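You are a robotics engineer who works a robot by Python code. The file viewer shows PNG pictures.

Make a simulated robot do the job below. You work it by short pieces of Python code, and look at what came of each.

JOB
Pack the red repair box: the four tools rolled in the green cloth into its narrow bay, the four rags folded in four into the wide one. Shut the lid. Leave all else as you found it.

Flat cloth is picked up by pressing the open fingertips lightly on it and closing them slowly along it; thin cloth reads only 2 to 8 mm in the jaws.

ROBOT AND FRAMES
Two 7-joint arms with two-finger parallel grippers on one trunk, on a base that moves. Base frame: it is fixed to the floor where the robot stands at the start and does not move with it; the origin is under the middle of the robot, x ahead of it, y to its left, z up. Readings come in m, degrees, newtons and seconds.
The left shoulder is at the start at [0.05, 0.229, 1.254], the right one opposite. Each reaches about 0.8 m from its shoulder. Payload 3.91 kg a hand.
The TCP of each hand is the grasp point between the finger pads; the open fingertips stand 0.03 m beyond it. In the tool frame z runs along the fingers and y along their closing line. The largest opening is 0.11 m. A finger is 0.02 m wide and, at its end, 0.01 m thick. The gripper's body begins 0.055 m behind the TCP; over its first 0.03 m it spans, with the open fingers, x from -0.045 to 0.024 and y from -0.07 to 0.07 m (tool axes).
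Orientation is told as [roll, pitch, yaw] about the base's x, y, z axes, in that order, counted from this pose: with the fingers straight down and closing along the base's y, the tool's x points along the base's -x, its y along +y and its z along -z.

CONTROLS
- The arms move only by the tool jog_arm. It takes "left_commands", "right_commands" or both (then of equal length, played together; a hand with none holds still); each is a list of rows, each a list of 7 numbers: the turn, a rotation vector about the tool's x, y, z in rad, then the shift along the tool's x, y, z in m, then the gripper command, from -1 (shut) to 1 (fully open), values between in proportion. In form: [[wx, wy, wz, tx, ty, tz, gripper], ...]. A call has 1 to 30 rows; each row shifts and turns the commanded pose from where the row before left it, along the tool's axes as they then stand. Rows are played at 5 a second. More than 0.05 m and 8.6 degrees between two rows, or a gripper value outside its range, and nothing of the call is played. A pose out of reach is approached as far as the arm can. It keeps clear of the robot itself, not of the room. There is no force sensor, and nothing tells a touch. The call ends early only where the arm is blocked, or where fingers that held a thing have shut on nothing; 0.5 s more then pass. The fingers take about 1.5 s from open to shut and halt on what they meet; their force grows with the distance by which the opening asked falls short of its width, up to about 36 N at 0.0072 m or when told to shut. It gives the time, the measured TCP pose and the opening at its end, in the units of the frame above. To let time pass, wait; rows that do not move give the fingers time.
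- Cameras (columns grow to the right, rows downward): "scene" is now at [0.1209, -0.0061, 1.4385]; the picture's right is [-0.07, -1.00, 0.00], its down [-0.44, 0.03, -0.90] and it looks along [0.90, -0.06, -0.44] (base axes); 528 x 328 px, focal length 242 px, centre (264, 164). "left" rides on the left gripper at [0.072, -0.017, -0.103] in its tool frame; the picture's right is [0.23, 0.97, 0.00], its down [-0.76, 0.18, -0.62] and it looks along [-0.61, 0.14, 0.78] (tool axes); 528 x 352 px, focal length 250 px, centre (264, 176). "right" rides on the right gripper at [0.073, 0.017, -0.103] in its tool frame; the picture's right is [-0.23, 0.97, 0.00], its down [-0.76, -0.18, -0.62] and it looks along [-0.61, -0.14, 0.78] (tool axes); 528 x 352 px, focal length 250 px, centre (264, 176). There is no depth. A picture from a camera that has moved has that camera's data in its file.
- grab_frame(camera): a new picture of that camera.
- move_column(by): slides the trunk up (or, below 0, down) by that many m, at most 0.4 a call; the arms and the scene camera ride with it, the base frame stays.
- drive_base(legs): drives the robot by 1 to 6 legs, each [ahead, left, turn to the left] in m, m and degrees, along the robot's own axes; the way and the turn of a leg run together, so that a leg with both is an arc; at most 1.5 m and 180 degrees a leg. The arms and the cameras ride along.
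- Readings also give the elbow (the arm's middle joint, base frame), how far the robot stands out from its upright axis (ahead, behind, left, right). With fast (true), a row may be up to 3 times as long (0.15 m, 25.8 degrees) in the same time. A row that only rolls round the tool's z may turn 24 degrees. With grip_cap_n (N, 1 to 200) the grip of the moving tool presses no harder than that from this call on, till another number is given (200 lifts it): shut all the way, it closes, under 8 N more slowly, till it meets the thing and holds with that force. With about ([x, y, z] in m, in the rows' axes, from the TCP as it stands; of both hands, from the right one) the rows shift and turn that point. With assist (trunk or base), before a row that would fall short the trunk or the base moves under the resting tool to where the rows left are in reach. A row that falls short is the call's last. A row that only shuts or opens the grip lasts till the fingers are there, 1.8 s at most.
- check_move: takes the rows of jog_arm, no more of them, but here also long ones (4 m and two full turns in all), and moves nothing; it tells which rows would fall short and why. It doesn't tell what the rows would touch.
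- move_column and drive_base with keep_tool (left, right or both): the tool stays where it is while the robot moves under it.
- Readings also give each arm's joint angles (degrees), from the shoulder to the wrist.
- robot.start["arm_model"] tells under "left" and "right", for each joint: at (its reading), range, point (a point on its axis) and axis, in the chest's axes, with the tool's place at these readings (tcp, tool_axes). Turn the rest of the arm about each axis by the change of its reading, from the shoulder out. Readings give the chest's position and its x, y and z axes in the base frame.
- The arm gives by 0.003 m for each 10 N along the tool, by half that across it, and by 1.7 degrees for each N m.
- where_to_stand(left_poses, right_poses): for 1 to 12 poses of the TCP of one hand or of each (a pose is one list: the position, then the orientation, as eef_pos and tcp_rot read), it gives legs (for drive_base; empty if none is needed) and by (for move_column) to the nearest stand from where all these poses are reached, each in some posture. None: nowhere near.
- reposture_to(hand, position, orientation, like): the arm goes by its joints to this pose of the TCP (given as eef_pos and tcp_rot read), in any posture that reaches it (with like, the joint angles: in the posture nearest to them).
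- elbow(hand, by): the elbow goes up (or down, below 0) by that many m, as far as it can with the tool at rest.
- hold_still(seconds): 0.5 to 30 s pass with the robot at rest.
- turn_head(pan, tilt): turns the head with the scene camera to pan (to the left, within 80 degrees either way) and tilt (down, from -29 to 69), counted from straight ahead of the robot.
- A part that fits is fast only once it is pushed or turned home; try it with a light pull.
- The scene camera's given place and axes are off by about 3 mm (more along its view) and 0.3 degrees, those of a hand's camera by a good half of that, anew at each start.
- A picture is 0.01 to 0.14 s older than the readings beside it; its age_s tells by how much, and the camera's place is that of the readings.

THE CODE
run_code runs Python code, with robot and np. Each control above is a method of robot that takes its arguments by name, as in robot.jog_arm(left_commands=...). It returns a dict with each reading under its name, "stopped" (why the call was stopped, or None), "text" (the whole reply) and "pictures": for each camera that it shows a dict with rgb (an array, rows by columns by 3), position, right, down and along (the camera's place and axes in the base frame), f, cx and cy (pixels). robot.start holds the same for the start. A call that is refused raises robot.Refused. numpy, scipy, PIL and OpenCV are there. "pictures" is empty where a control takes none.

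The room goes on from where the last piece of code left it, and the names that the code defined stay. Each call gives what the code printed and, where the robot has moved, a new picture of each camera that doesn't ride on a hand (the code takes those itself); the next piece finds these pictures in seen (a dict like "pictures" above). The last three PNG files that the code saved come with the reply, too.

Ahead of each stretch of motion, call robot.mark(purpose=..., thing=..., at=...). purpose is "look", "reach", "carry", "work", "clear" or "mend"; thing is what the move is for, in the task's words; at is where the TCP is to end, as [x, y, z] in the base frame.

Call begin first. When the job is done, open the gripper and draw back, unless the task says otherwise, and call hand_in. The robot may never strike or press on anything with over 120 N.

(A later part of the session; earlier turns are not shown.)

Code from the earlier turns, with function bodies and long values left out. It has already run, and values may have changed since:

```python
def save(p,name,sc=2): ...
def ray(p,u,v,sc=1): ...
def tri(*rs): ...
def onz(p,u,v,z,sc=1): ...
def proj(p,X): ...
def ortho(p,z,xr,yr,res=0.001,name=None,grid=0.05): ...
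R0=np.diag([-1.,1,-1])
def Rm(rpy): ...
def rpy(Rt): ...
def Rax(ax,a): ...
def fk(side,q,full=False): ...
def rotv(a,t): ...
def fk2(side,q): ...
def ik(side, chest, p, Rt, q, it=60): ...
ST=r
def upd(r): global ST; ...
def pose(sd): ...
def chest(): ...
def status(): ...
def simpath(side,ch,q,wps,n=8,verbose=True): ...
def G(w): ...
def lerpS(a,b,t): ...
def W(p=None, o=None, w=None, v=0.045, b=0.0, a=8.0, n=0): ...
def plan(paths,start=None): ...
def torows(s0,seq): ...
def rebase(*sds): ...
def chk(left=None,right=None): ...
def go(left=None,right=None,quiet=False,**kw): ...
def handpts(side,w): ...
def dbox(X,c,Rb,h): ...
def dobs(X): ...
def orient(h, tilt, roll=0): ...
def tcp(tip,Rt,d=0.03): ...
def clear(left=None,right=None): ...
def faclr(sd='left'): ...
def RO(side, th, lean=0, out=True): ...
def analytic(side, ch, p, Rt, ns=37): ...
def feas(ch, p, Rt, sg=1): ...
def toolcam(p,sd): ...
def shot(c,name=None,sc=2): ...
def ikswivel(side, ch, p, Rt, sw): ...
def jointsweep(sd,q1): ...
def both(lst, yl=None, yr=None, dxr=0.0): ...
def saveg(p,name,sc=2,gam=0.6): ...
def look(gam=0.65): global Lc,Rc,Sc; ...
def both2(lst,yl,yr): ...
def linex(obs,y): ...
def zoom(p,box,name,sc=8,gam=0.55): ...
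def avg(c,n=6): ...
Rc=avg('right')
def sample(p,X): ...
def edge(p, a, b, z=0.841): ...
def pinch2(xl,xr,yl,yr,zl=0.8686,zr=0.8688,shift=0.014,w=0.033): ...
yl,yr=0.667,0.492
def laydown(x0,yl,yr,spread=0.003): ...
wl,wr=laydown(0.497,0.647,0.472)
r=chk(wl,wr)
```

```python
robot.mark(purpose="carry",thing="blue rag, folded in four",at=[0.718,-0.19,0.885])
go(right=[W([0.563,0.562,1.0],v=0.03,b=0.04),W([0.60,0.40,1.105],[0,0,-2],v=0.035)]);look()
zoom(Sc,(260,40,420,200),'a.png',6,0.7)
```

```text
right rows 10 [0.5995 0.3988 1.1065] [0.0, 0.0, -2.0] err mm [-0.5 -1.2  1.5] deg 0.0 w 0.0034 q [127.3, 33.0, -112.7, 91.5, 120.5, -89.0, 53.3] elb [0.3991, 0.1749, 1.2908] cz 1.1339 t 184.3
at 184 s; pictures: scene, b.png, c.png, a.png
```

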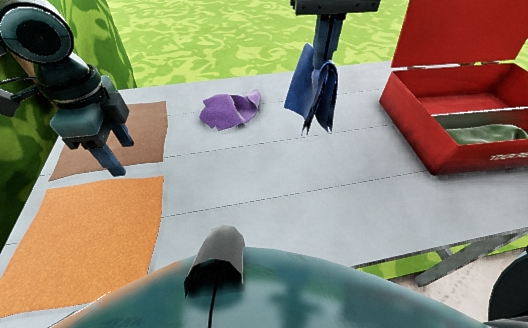

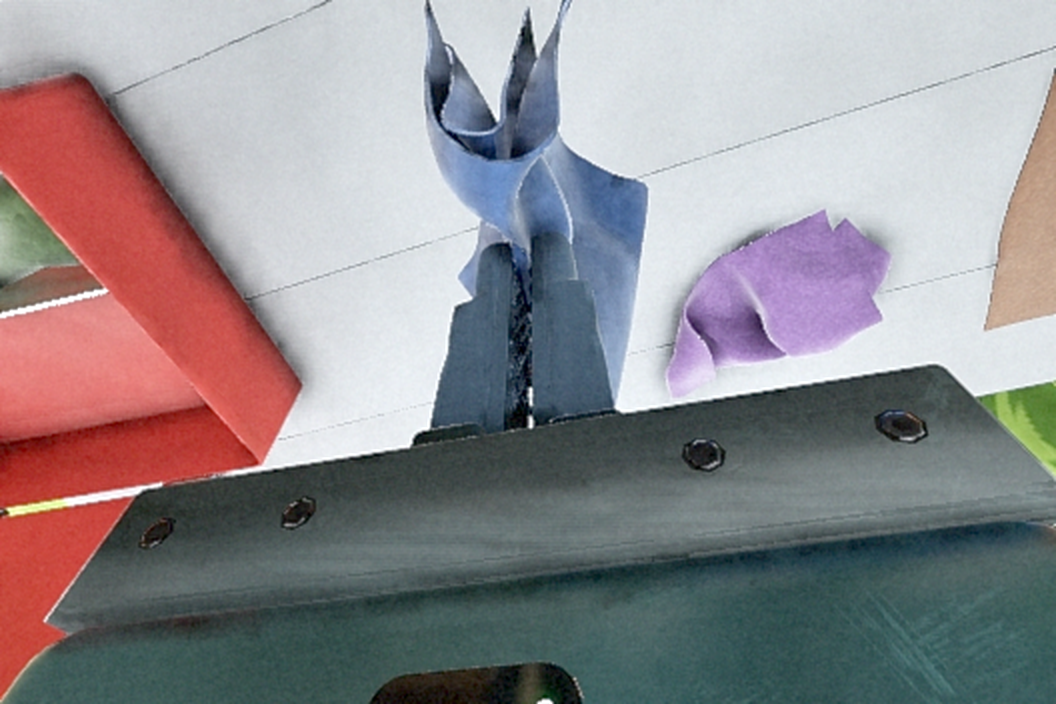

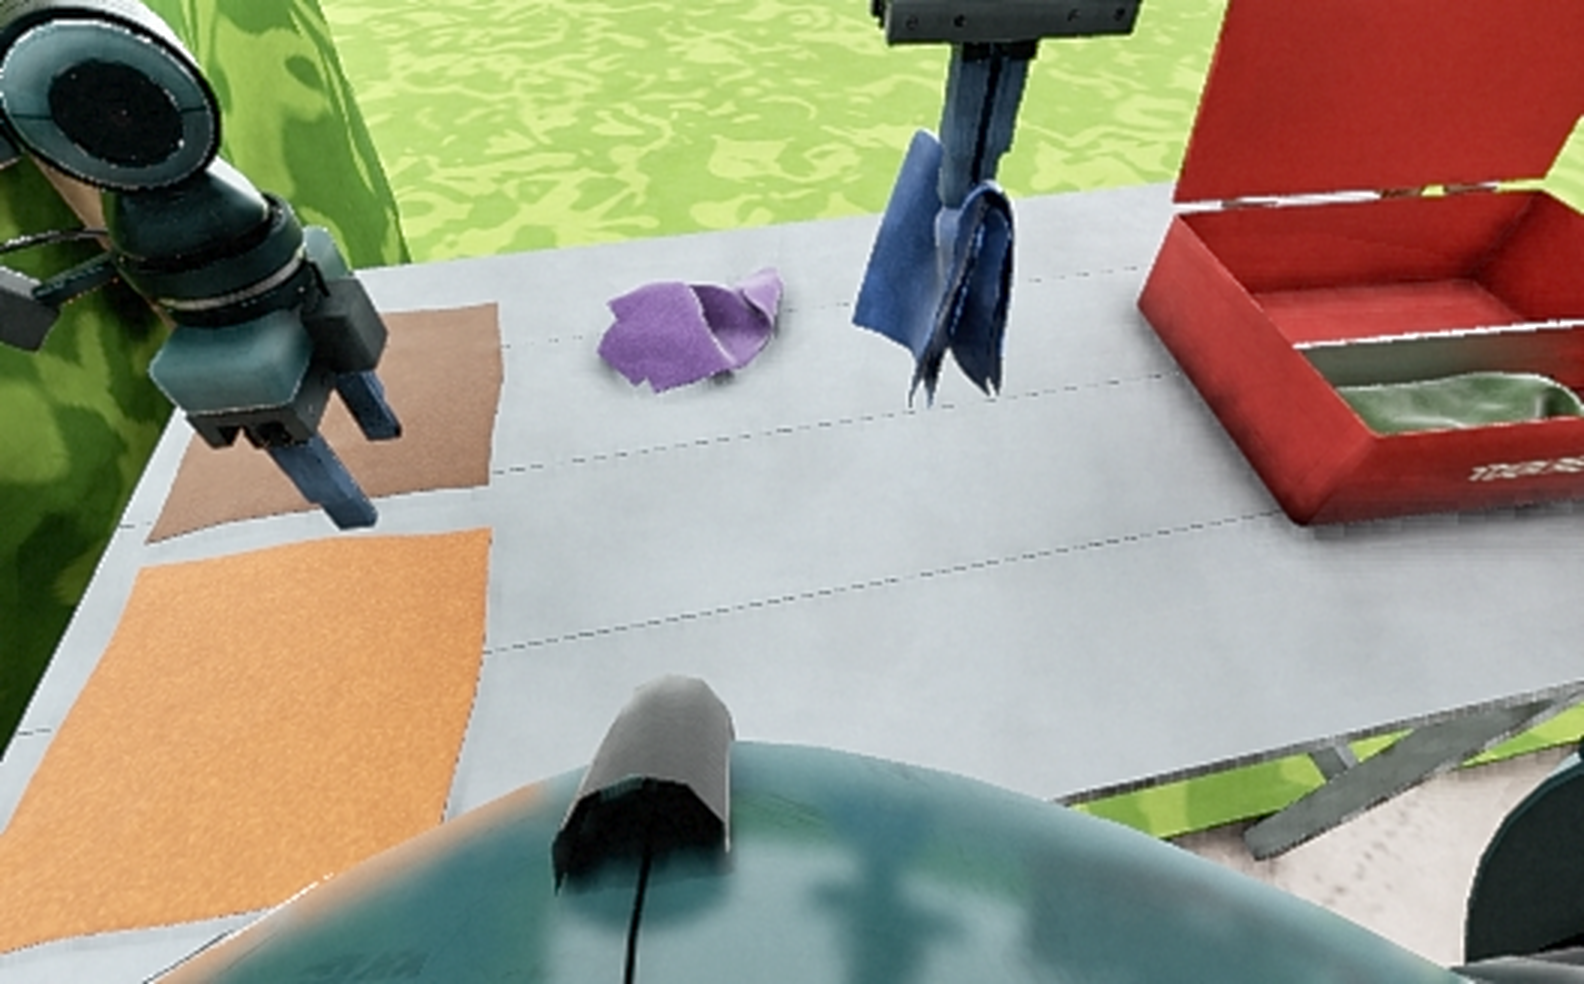

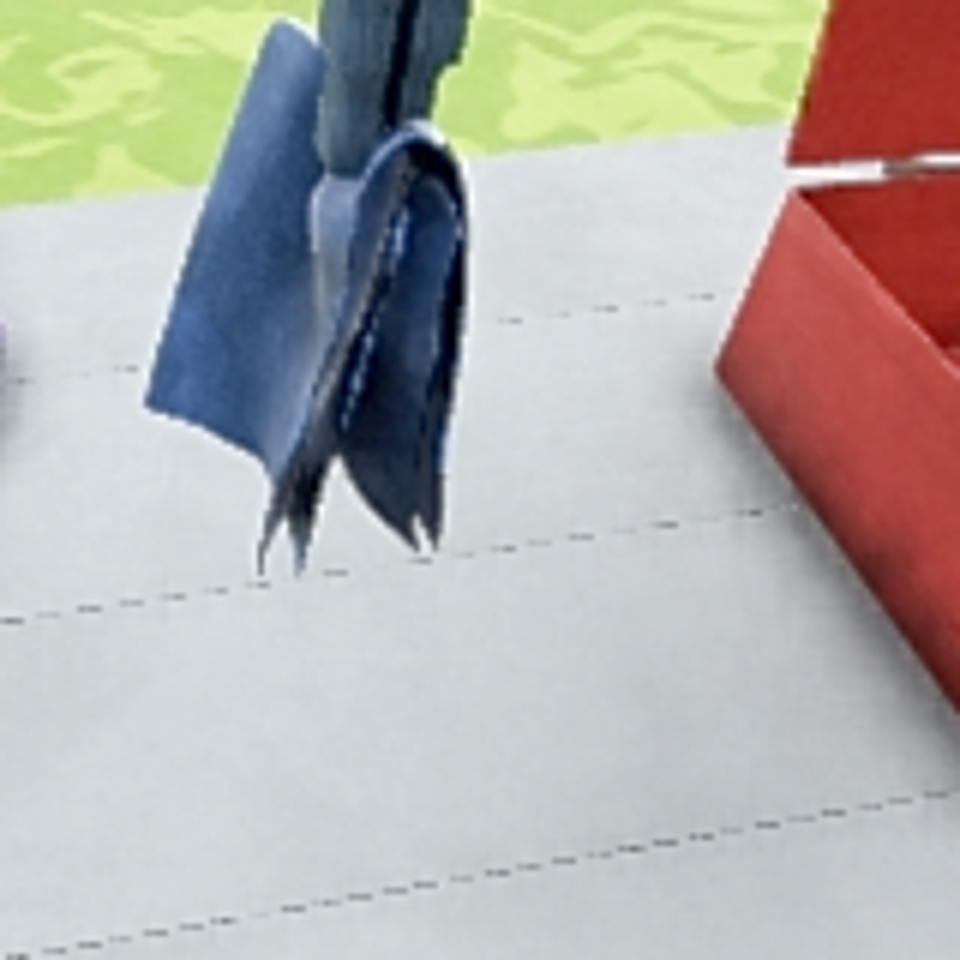

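```python
r=robot.drive_base(legs=[[0.014,-0.335,0]]);upd(r);rebase();print(ST['robot x, y, heading'])
def YO(tilt,yaw=-2): return Rax('z',yaw)@Rax('x',-tilt)@R0   # closing along y; tilt>0: wrist toward +y
def yp(x,y,z,tilt=0,w=None,**k): return W(tcp([x,y,z],YO(tilt)),YO(tilt),w,**k)
wp=[yp(0.712,-0.20,1.07,0,v=0.035,b=0.03),yp(0.712,-0.218,0.955,0,v=0.025)]
w2=[yp(0.713,-0.21,0.935,3,v=0.015,b=0.008),yp(0.714,-0.17,0.92,10,v=0.018,b=0.015),yp(0.716,-0.10,0.858,28,v=0.018)]
clear(right=wp);r=chk(right=wp+w2)
if 'every row' in r['text']:
    go(right=wp);look()
```

```text
[0.1443, 0.2213, -0.2]
right box clr 0.020 at row 12/13 body over table 0.200 tips 0.1150
rows 23 | every row is in reach
right rows 13 [ 0.7123 -0.2193  0.9852] [-0.2, 0.1, -1.9] err mm [ 0.3 -1.3  0.2] deg 0.2 w 0.0034 q [108.0, 45.0, -119.7, 52.7, 110.0, -84.9, 4.9] elb [0.4131, -0.2151, 1.196] cz 1.1336 t 192.6
at 193 s; pictures: scene, a.png, b.png, c.png
```

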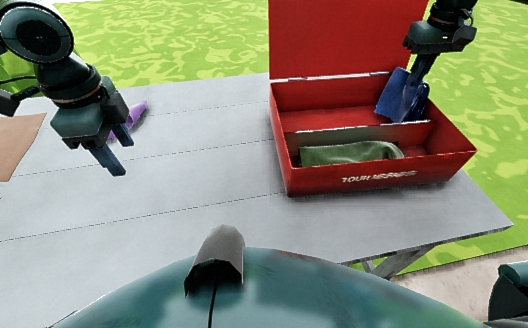

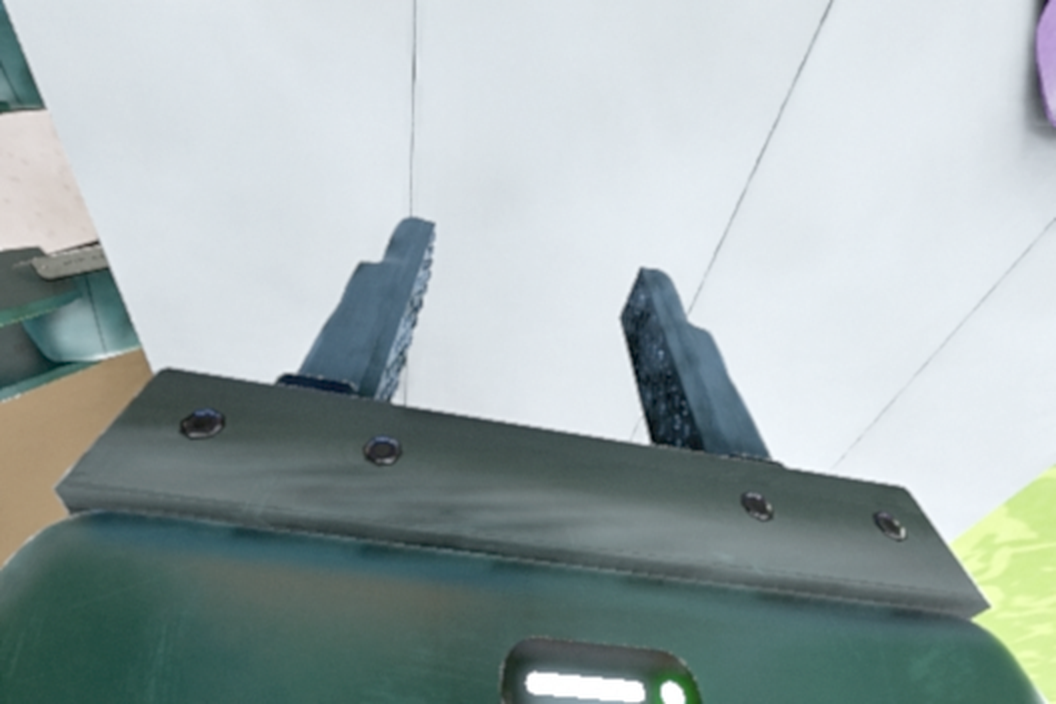

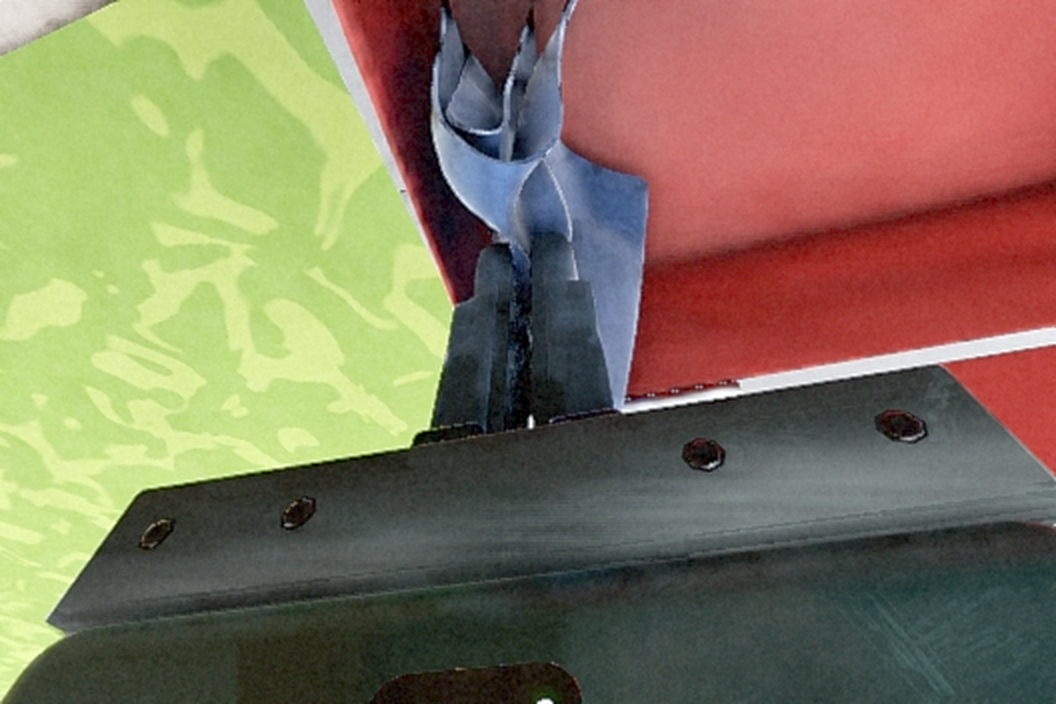

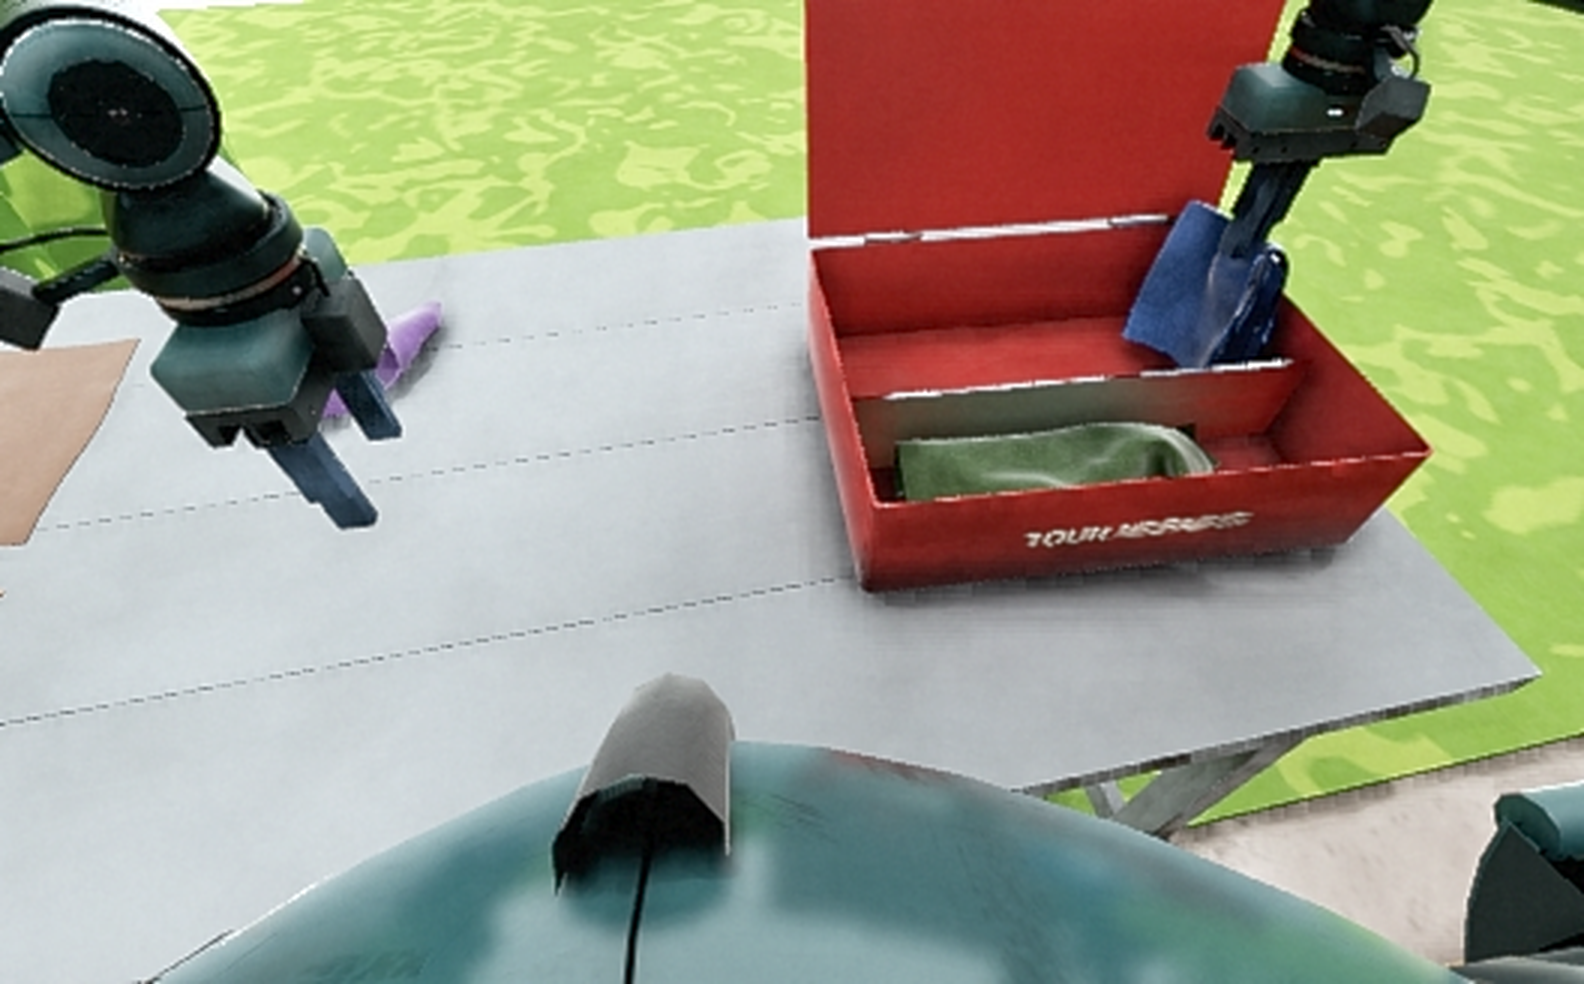

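```python
print(tri(ray(Rc,648,183,2),ray(Sc,1124,338,3)))
w2=[yp(0.713,-0.212,0.938,3,v=0.015,b=0.008),yp(0.714,-0.15,0.918,12,v=0.018)]
go(right=w2);look();zoom(Sc,(340,50,460,140),'a.png',9,0.7)
```

```text
(array([ 0.734 , -0.1706,  0.8622]), [0.0004, 0.0004])
right rows 6 [ 0.7136 -0.1447  0.9478] [-11.9, -0.1, -1.8] err mm [-0.6 -0.9  0.5] deg 0.2 w 0.0034 q [108.2, 38.4, -124.6, 66.3, 101.6, -80.1, 24.3] elb [0.4339, -0.1881, 1.201] cz 1.1329 t 195.4
at 195 s; pictures: scene, b.png, c.png, a.png
```

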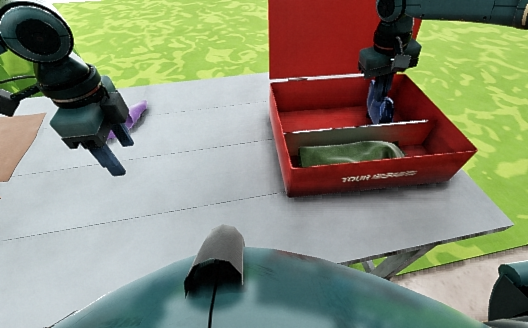

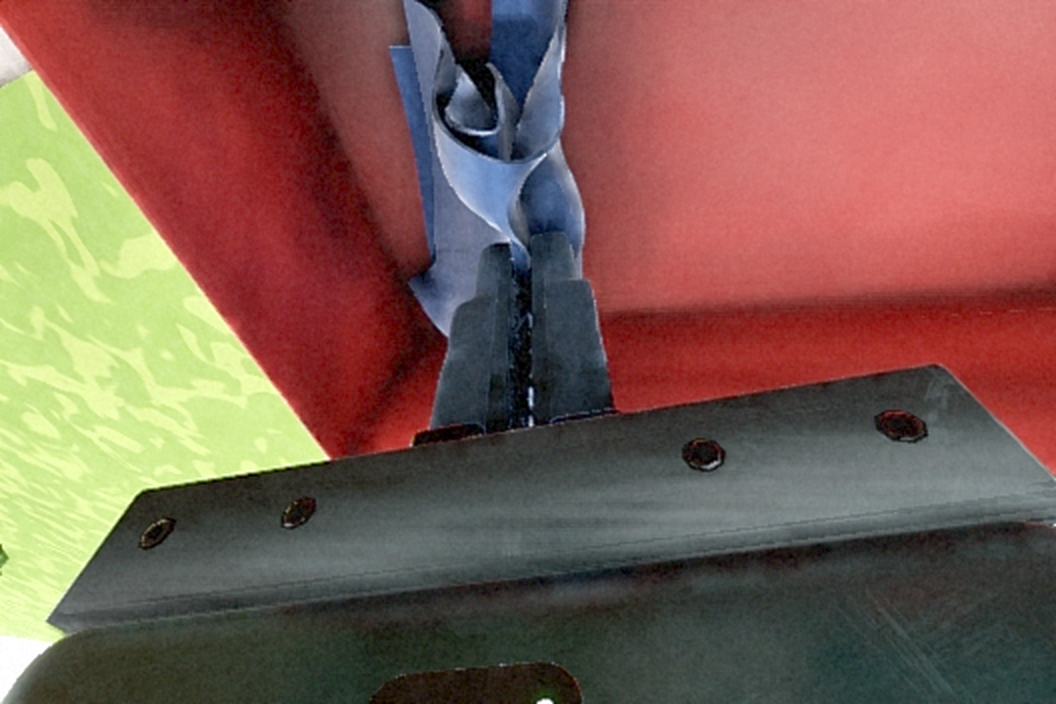

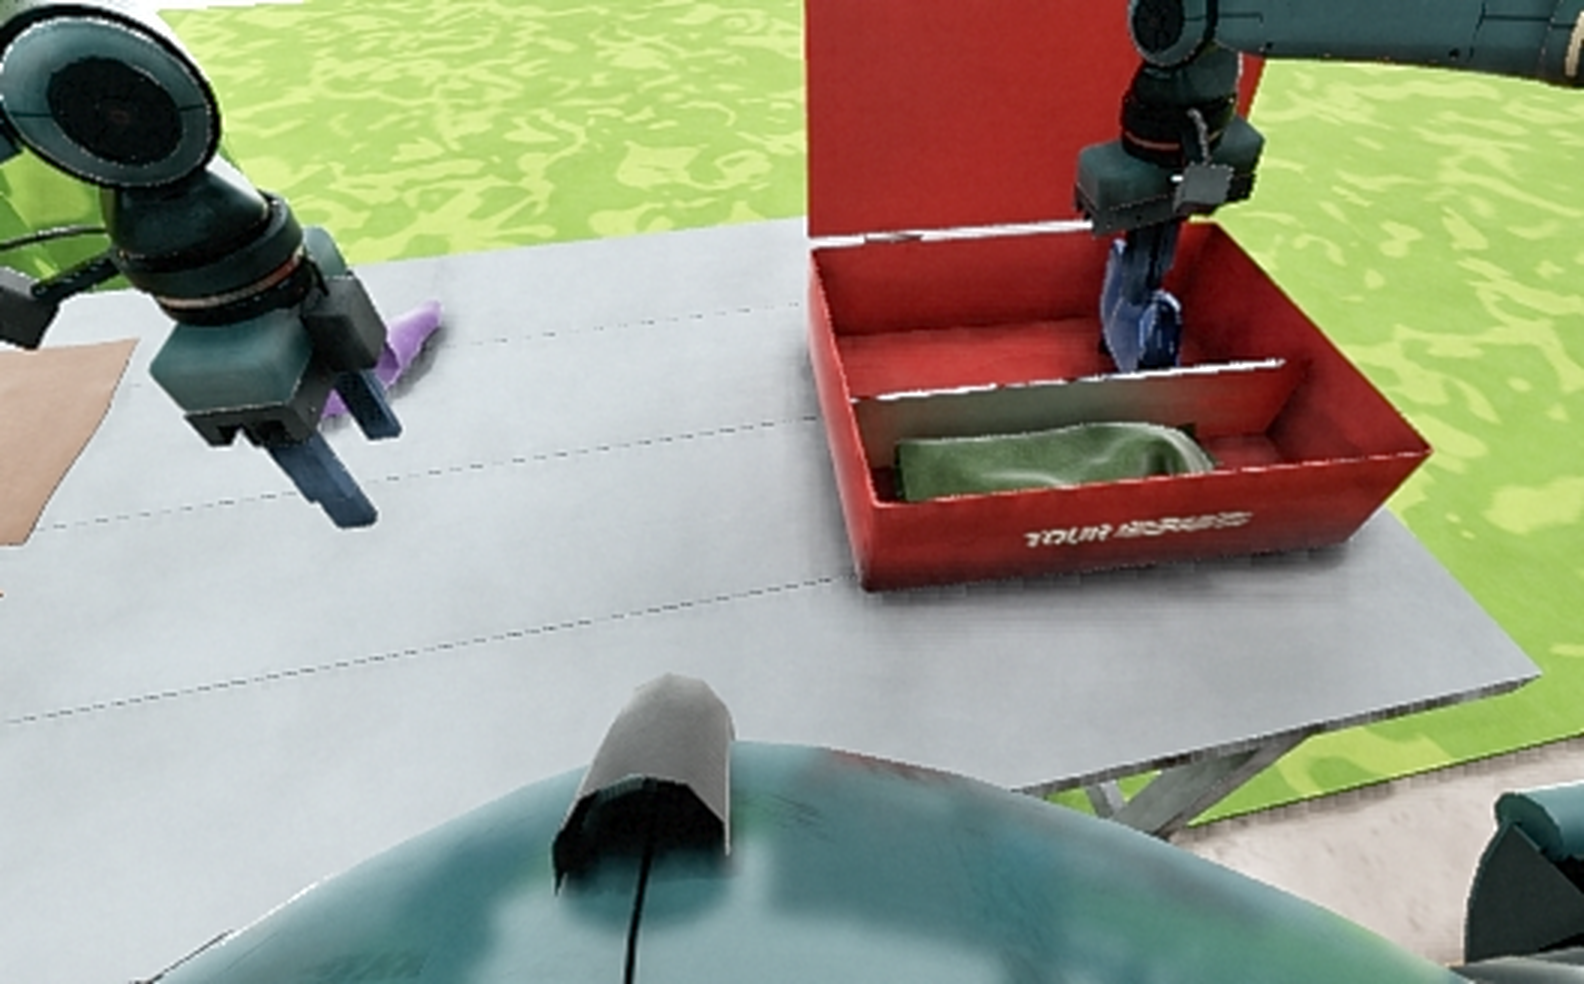

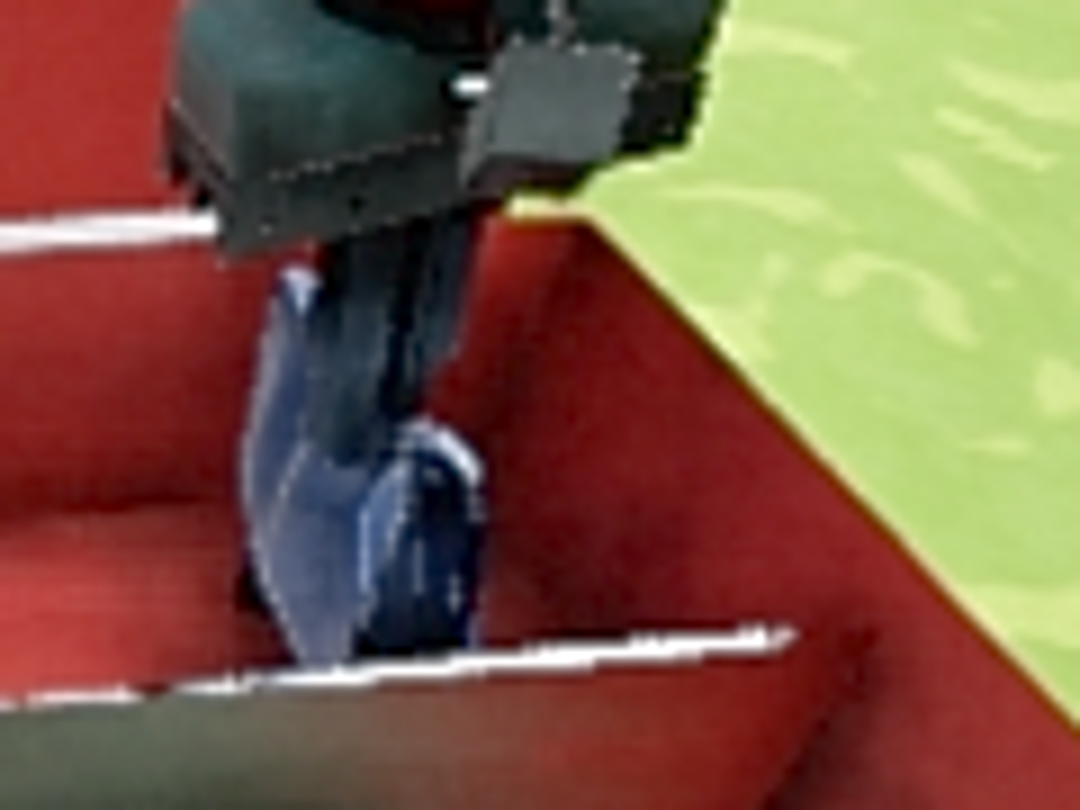

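```python
w3=[yp(0.716,-0.097,0.860,28,v=0.018)]
w4=[yp(0.716,-0.094,0.864,28,0.022,n=2),yp(0.716,-0.072,0.895,20,0.03,v=0.02,b=0.015),yp(0.69,-0.09,0.98,0,0.05)]
clear(right=w3+w4)
go(right=w3)
robot.mark(purpose="clear",thing="blue rag",at=[0.69,-0.09,1.01])
go(right=w4);look()
ortho(Rc,0.85,(0.6,0.84),(-0.28,0.14),res=0.0004,name='a.png',grid=0.02);
```

```text
right box clr -0.047 at row 3/12 body over table 0.067 tips 0.0141
right rows 5 [ 0.7163 -0.0839  0.8874] [-27.9, -0.1, -1.8] err mm [-0.2 -1.   0.9] deg 0.2 w 0.0034 q [99.1, 25.8, -124.3, 66.0, 88.4, -83.5, 40.5] elb [0.4749, -0.1289, 1.1681] cz 1.1343 t 196.9
right rows 7 [ 0.6892 -0.0906  1.0102] [0.0, -0.3, -2.1] err mm [-0.8 -0.6  0.2] deg 0.3 w 0.0496 q [110.7, 43.9, -112.0, 75.0, 106.0, -86.8, 29.3] elb [0.4132, -0.2099, 1.2099] cz 1.1339 t 199.5
at 199 s; pictures: scene, b.png, c.png, a.png
```

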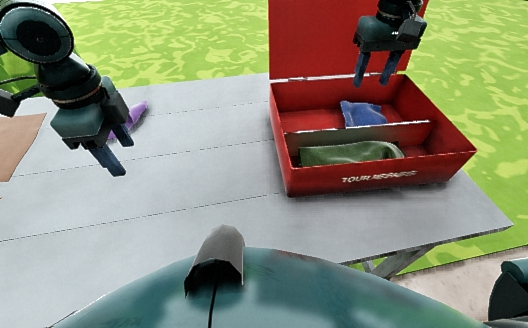

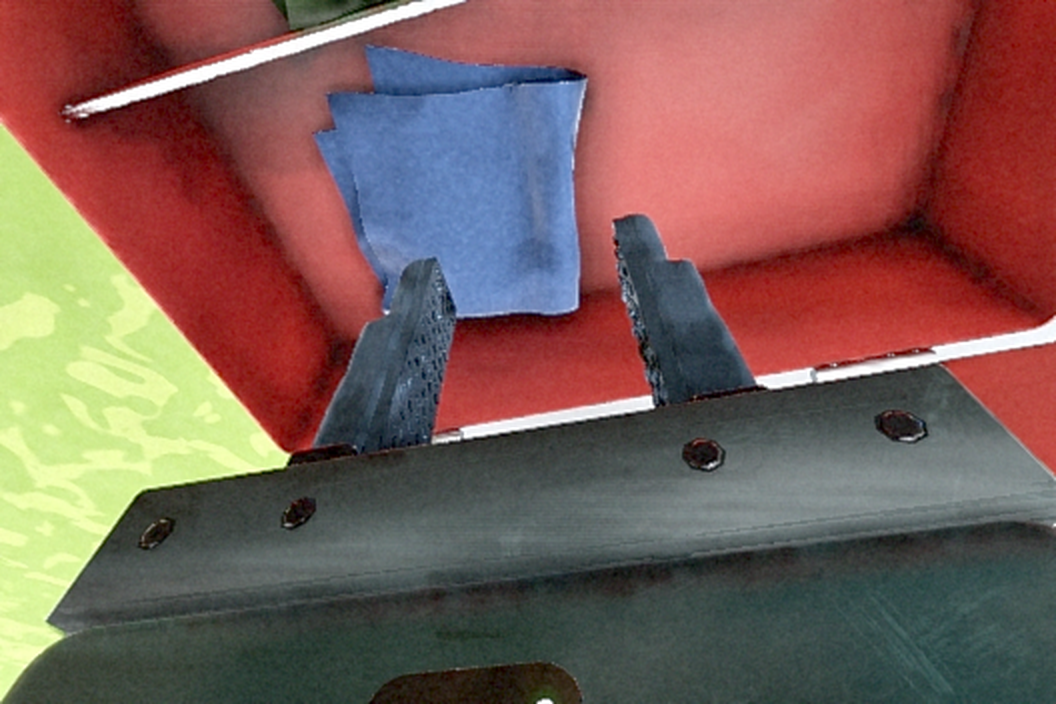

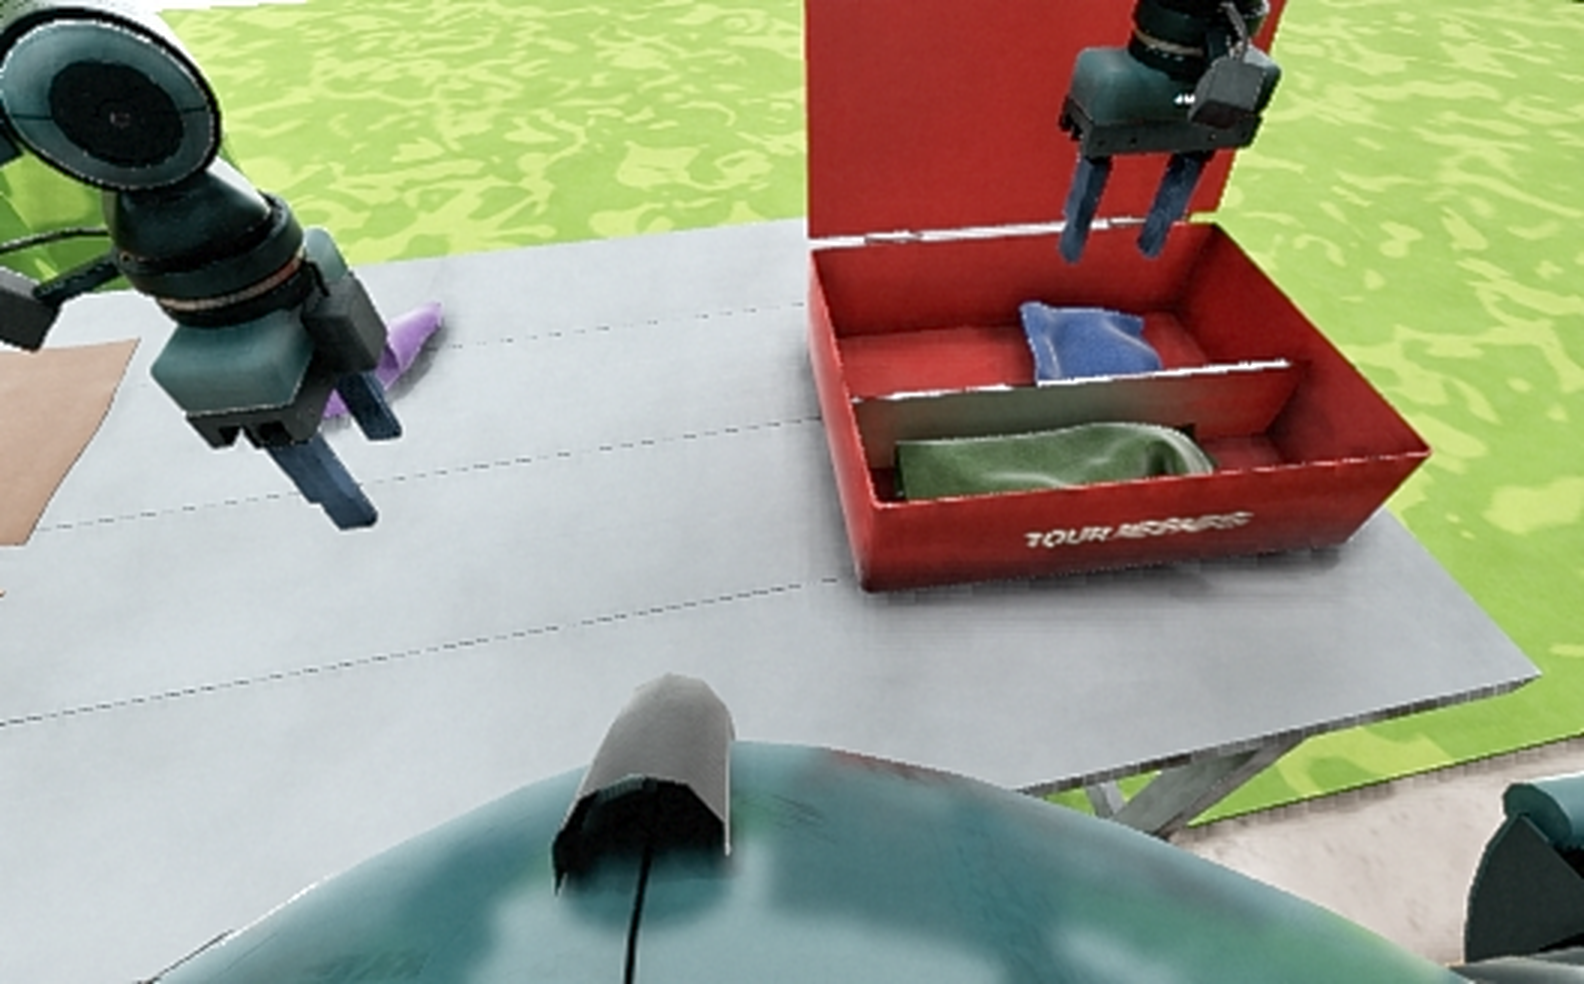

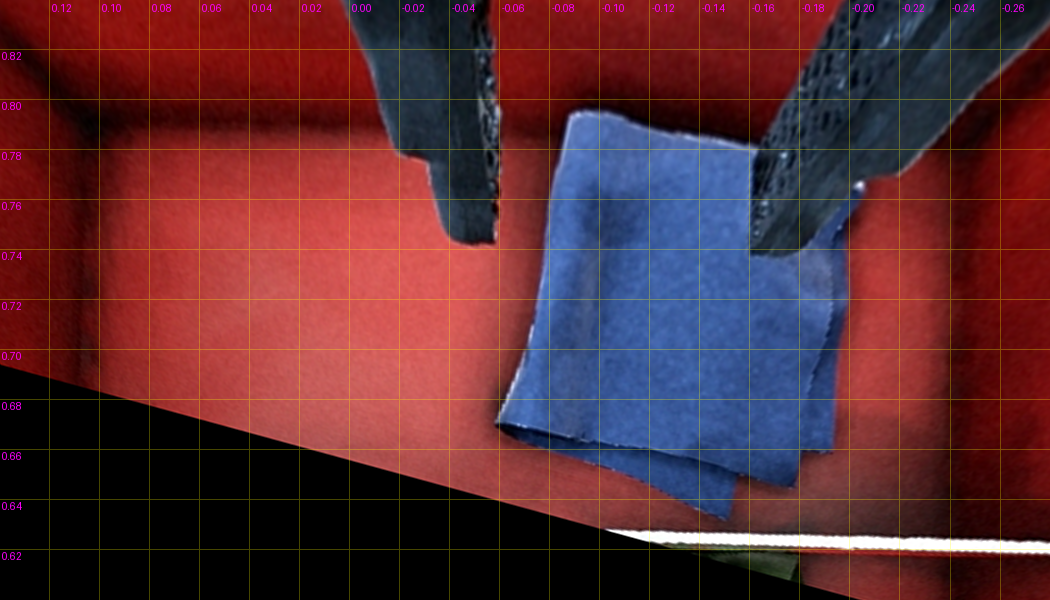

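```python
status()
look()
```

```text
left [0.57, 0.4236, 0.9793] [0.0, -0.1, -90.1] w 0.0601 q [116.5, 47.6, -116.2, 111.4, 104.5, -78.2, -31.3] elb [0.4011, 0.666, 1.2249]
right [0.6892, -0.0906, 1.0102] [0.0, -0.3, -2.1] w 0.0496 q [110.7, 43.9, -112.0, 75.0, 106.0, -86.8, 29.3] elb [0.4132, -0.2099, 1.2099]
base [0.1443, 0.2211, -0.2] chest [0.1436, 0.2229, 1.1339] t 199.5 stopped None
at 199 s; pictures: a.png, b.png, c.png
```

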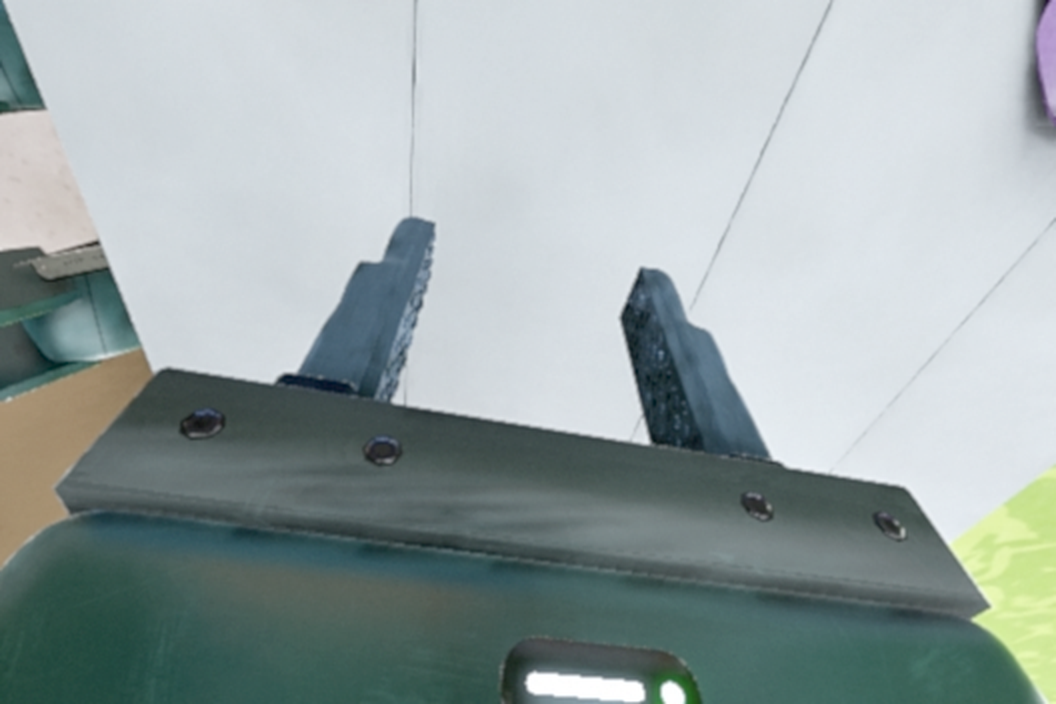

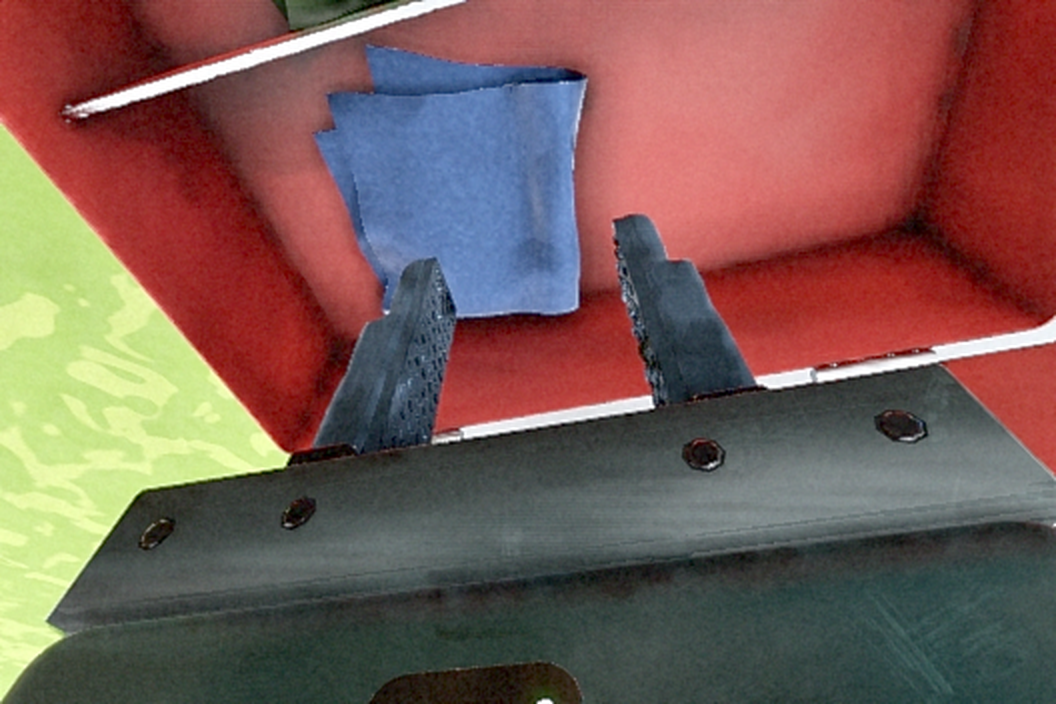

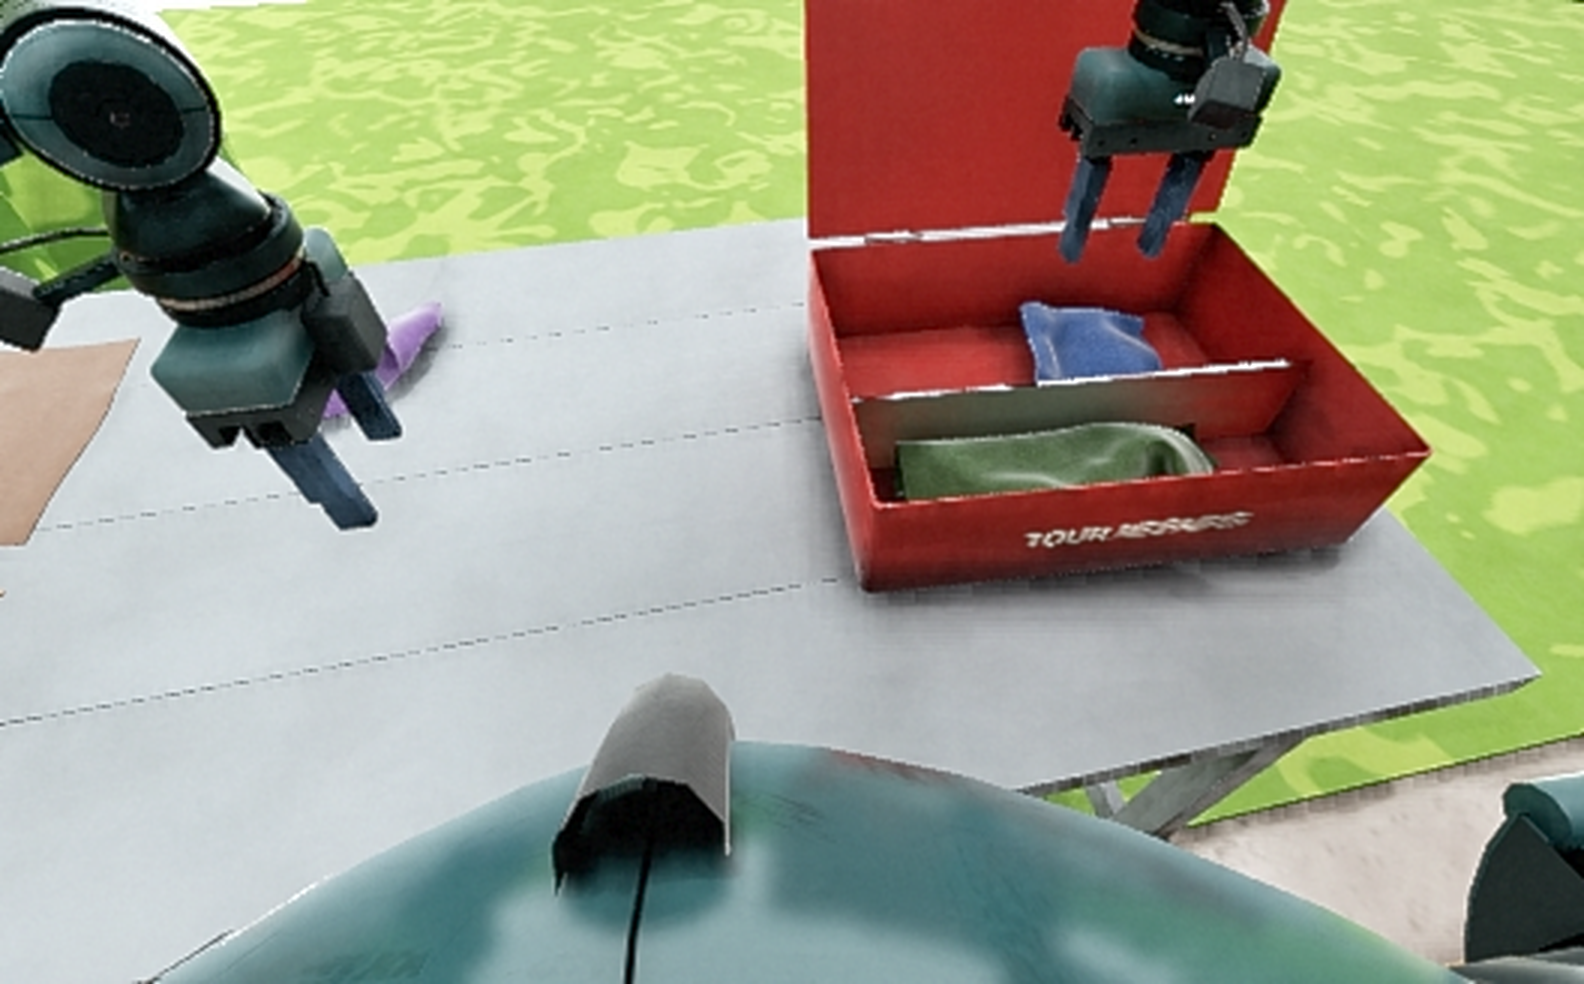

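```python
robot.mark(purpose='reach',thing='purple rag',at=[0.57,0.66,0.98])
r=robot.drive_base(legs=[[-0.003,0.24,0]]);upd(r);rebase();print(r['stopped'])
r=robot.turn_head(pan=6,tilt=42);upd(r);rebase()
status()
look()
Sa=avg('scene')
ortho(Sa,0.85,(0.62,1.0),(0.35,0.75),0.0004,'d.png')
```

```text
None
left [0.5691, 0.6628, 0.9791] [0.0, -0.1, -90.0] w 0.0601 q [116.5, 47.6, -116.2, 111.4, 104.5, -78.2, -31.3] elb [0.4, 0.9049, 1.225]
right [0.6891, 0.1486, 1.01] [0.0, -0.3, -2.0] w 0.0496 q [110.7, 43.9, -112.0, 75.0, 106.0, -86.8, 29.3] elb [0.4129, 0.0289, 1.2101]
base [0.1434, 0.4617, -0.6] chest [0.143, 0.4613, 1.1339] t 203.4 stopped None
at 203 s; pictures: scene, b.png, c.png, d.png
```

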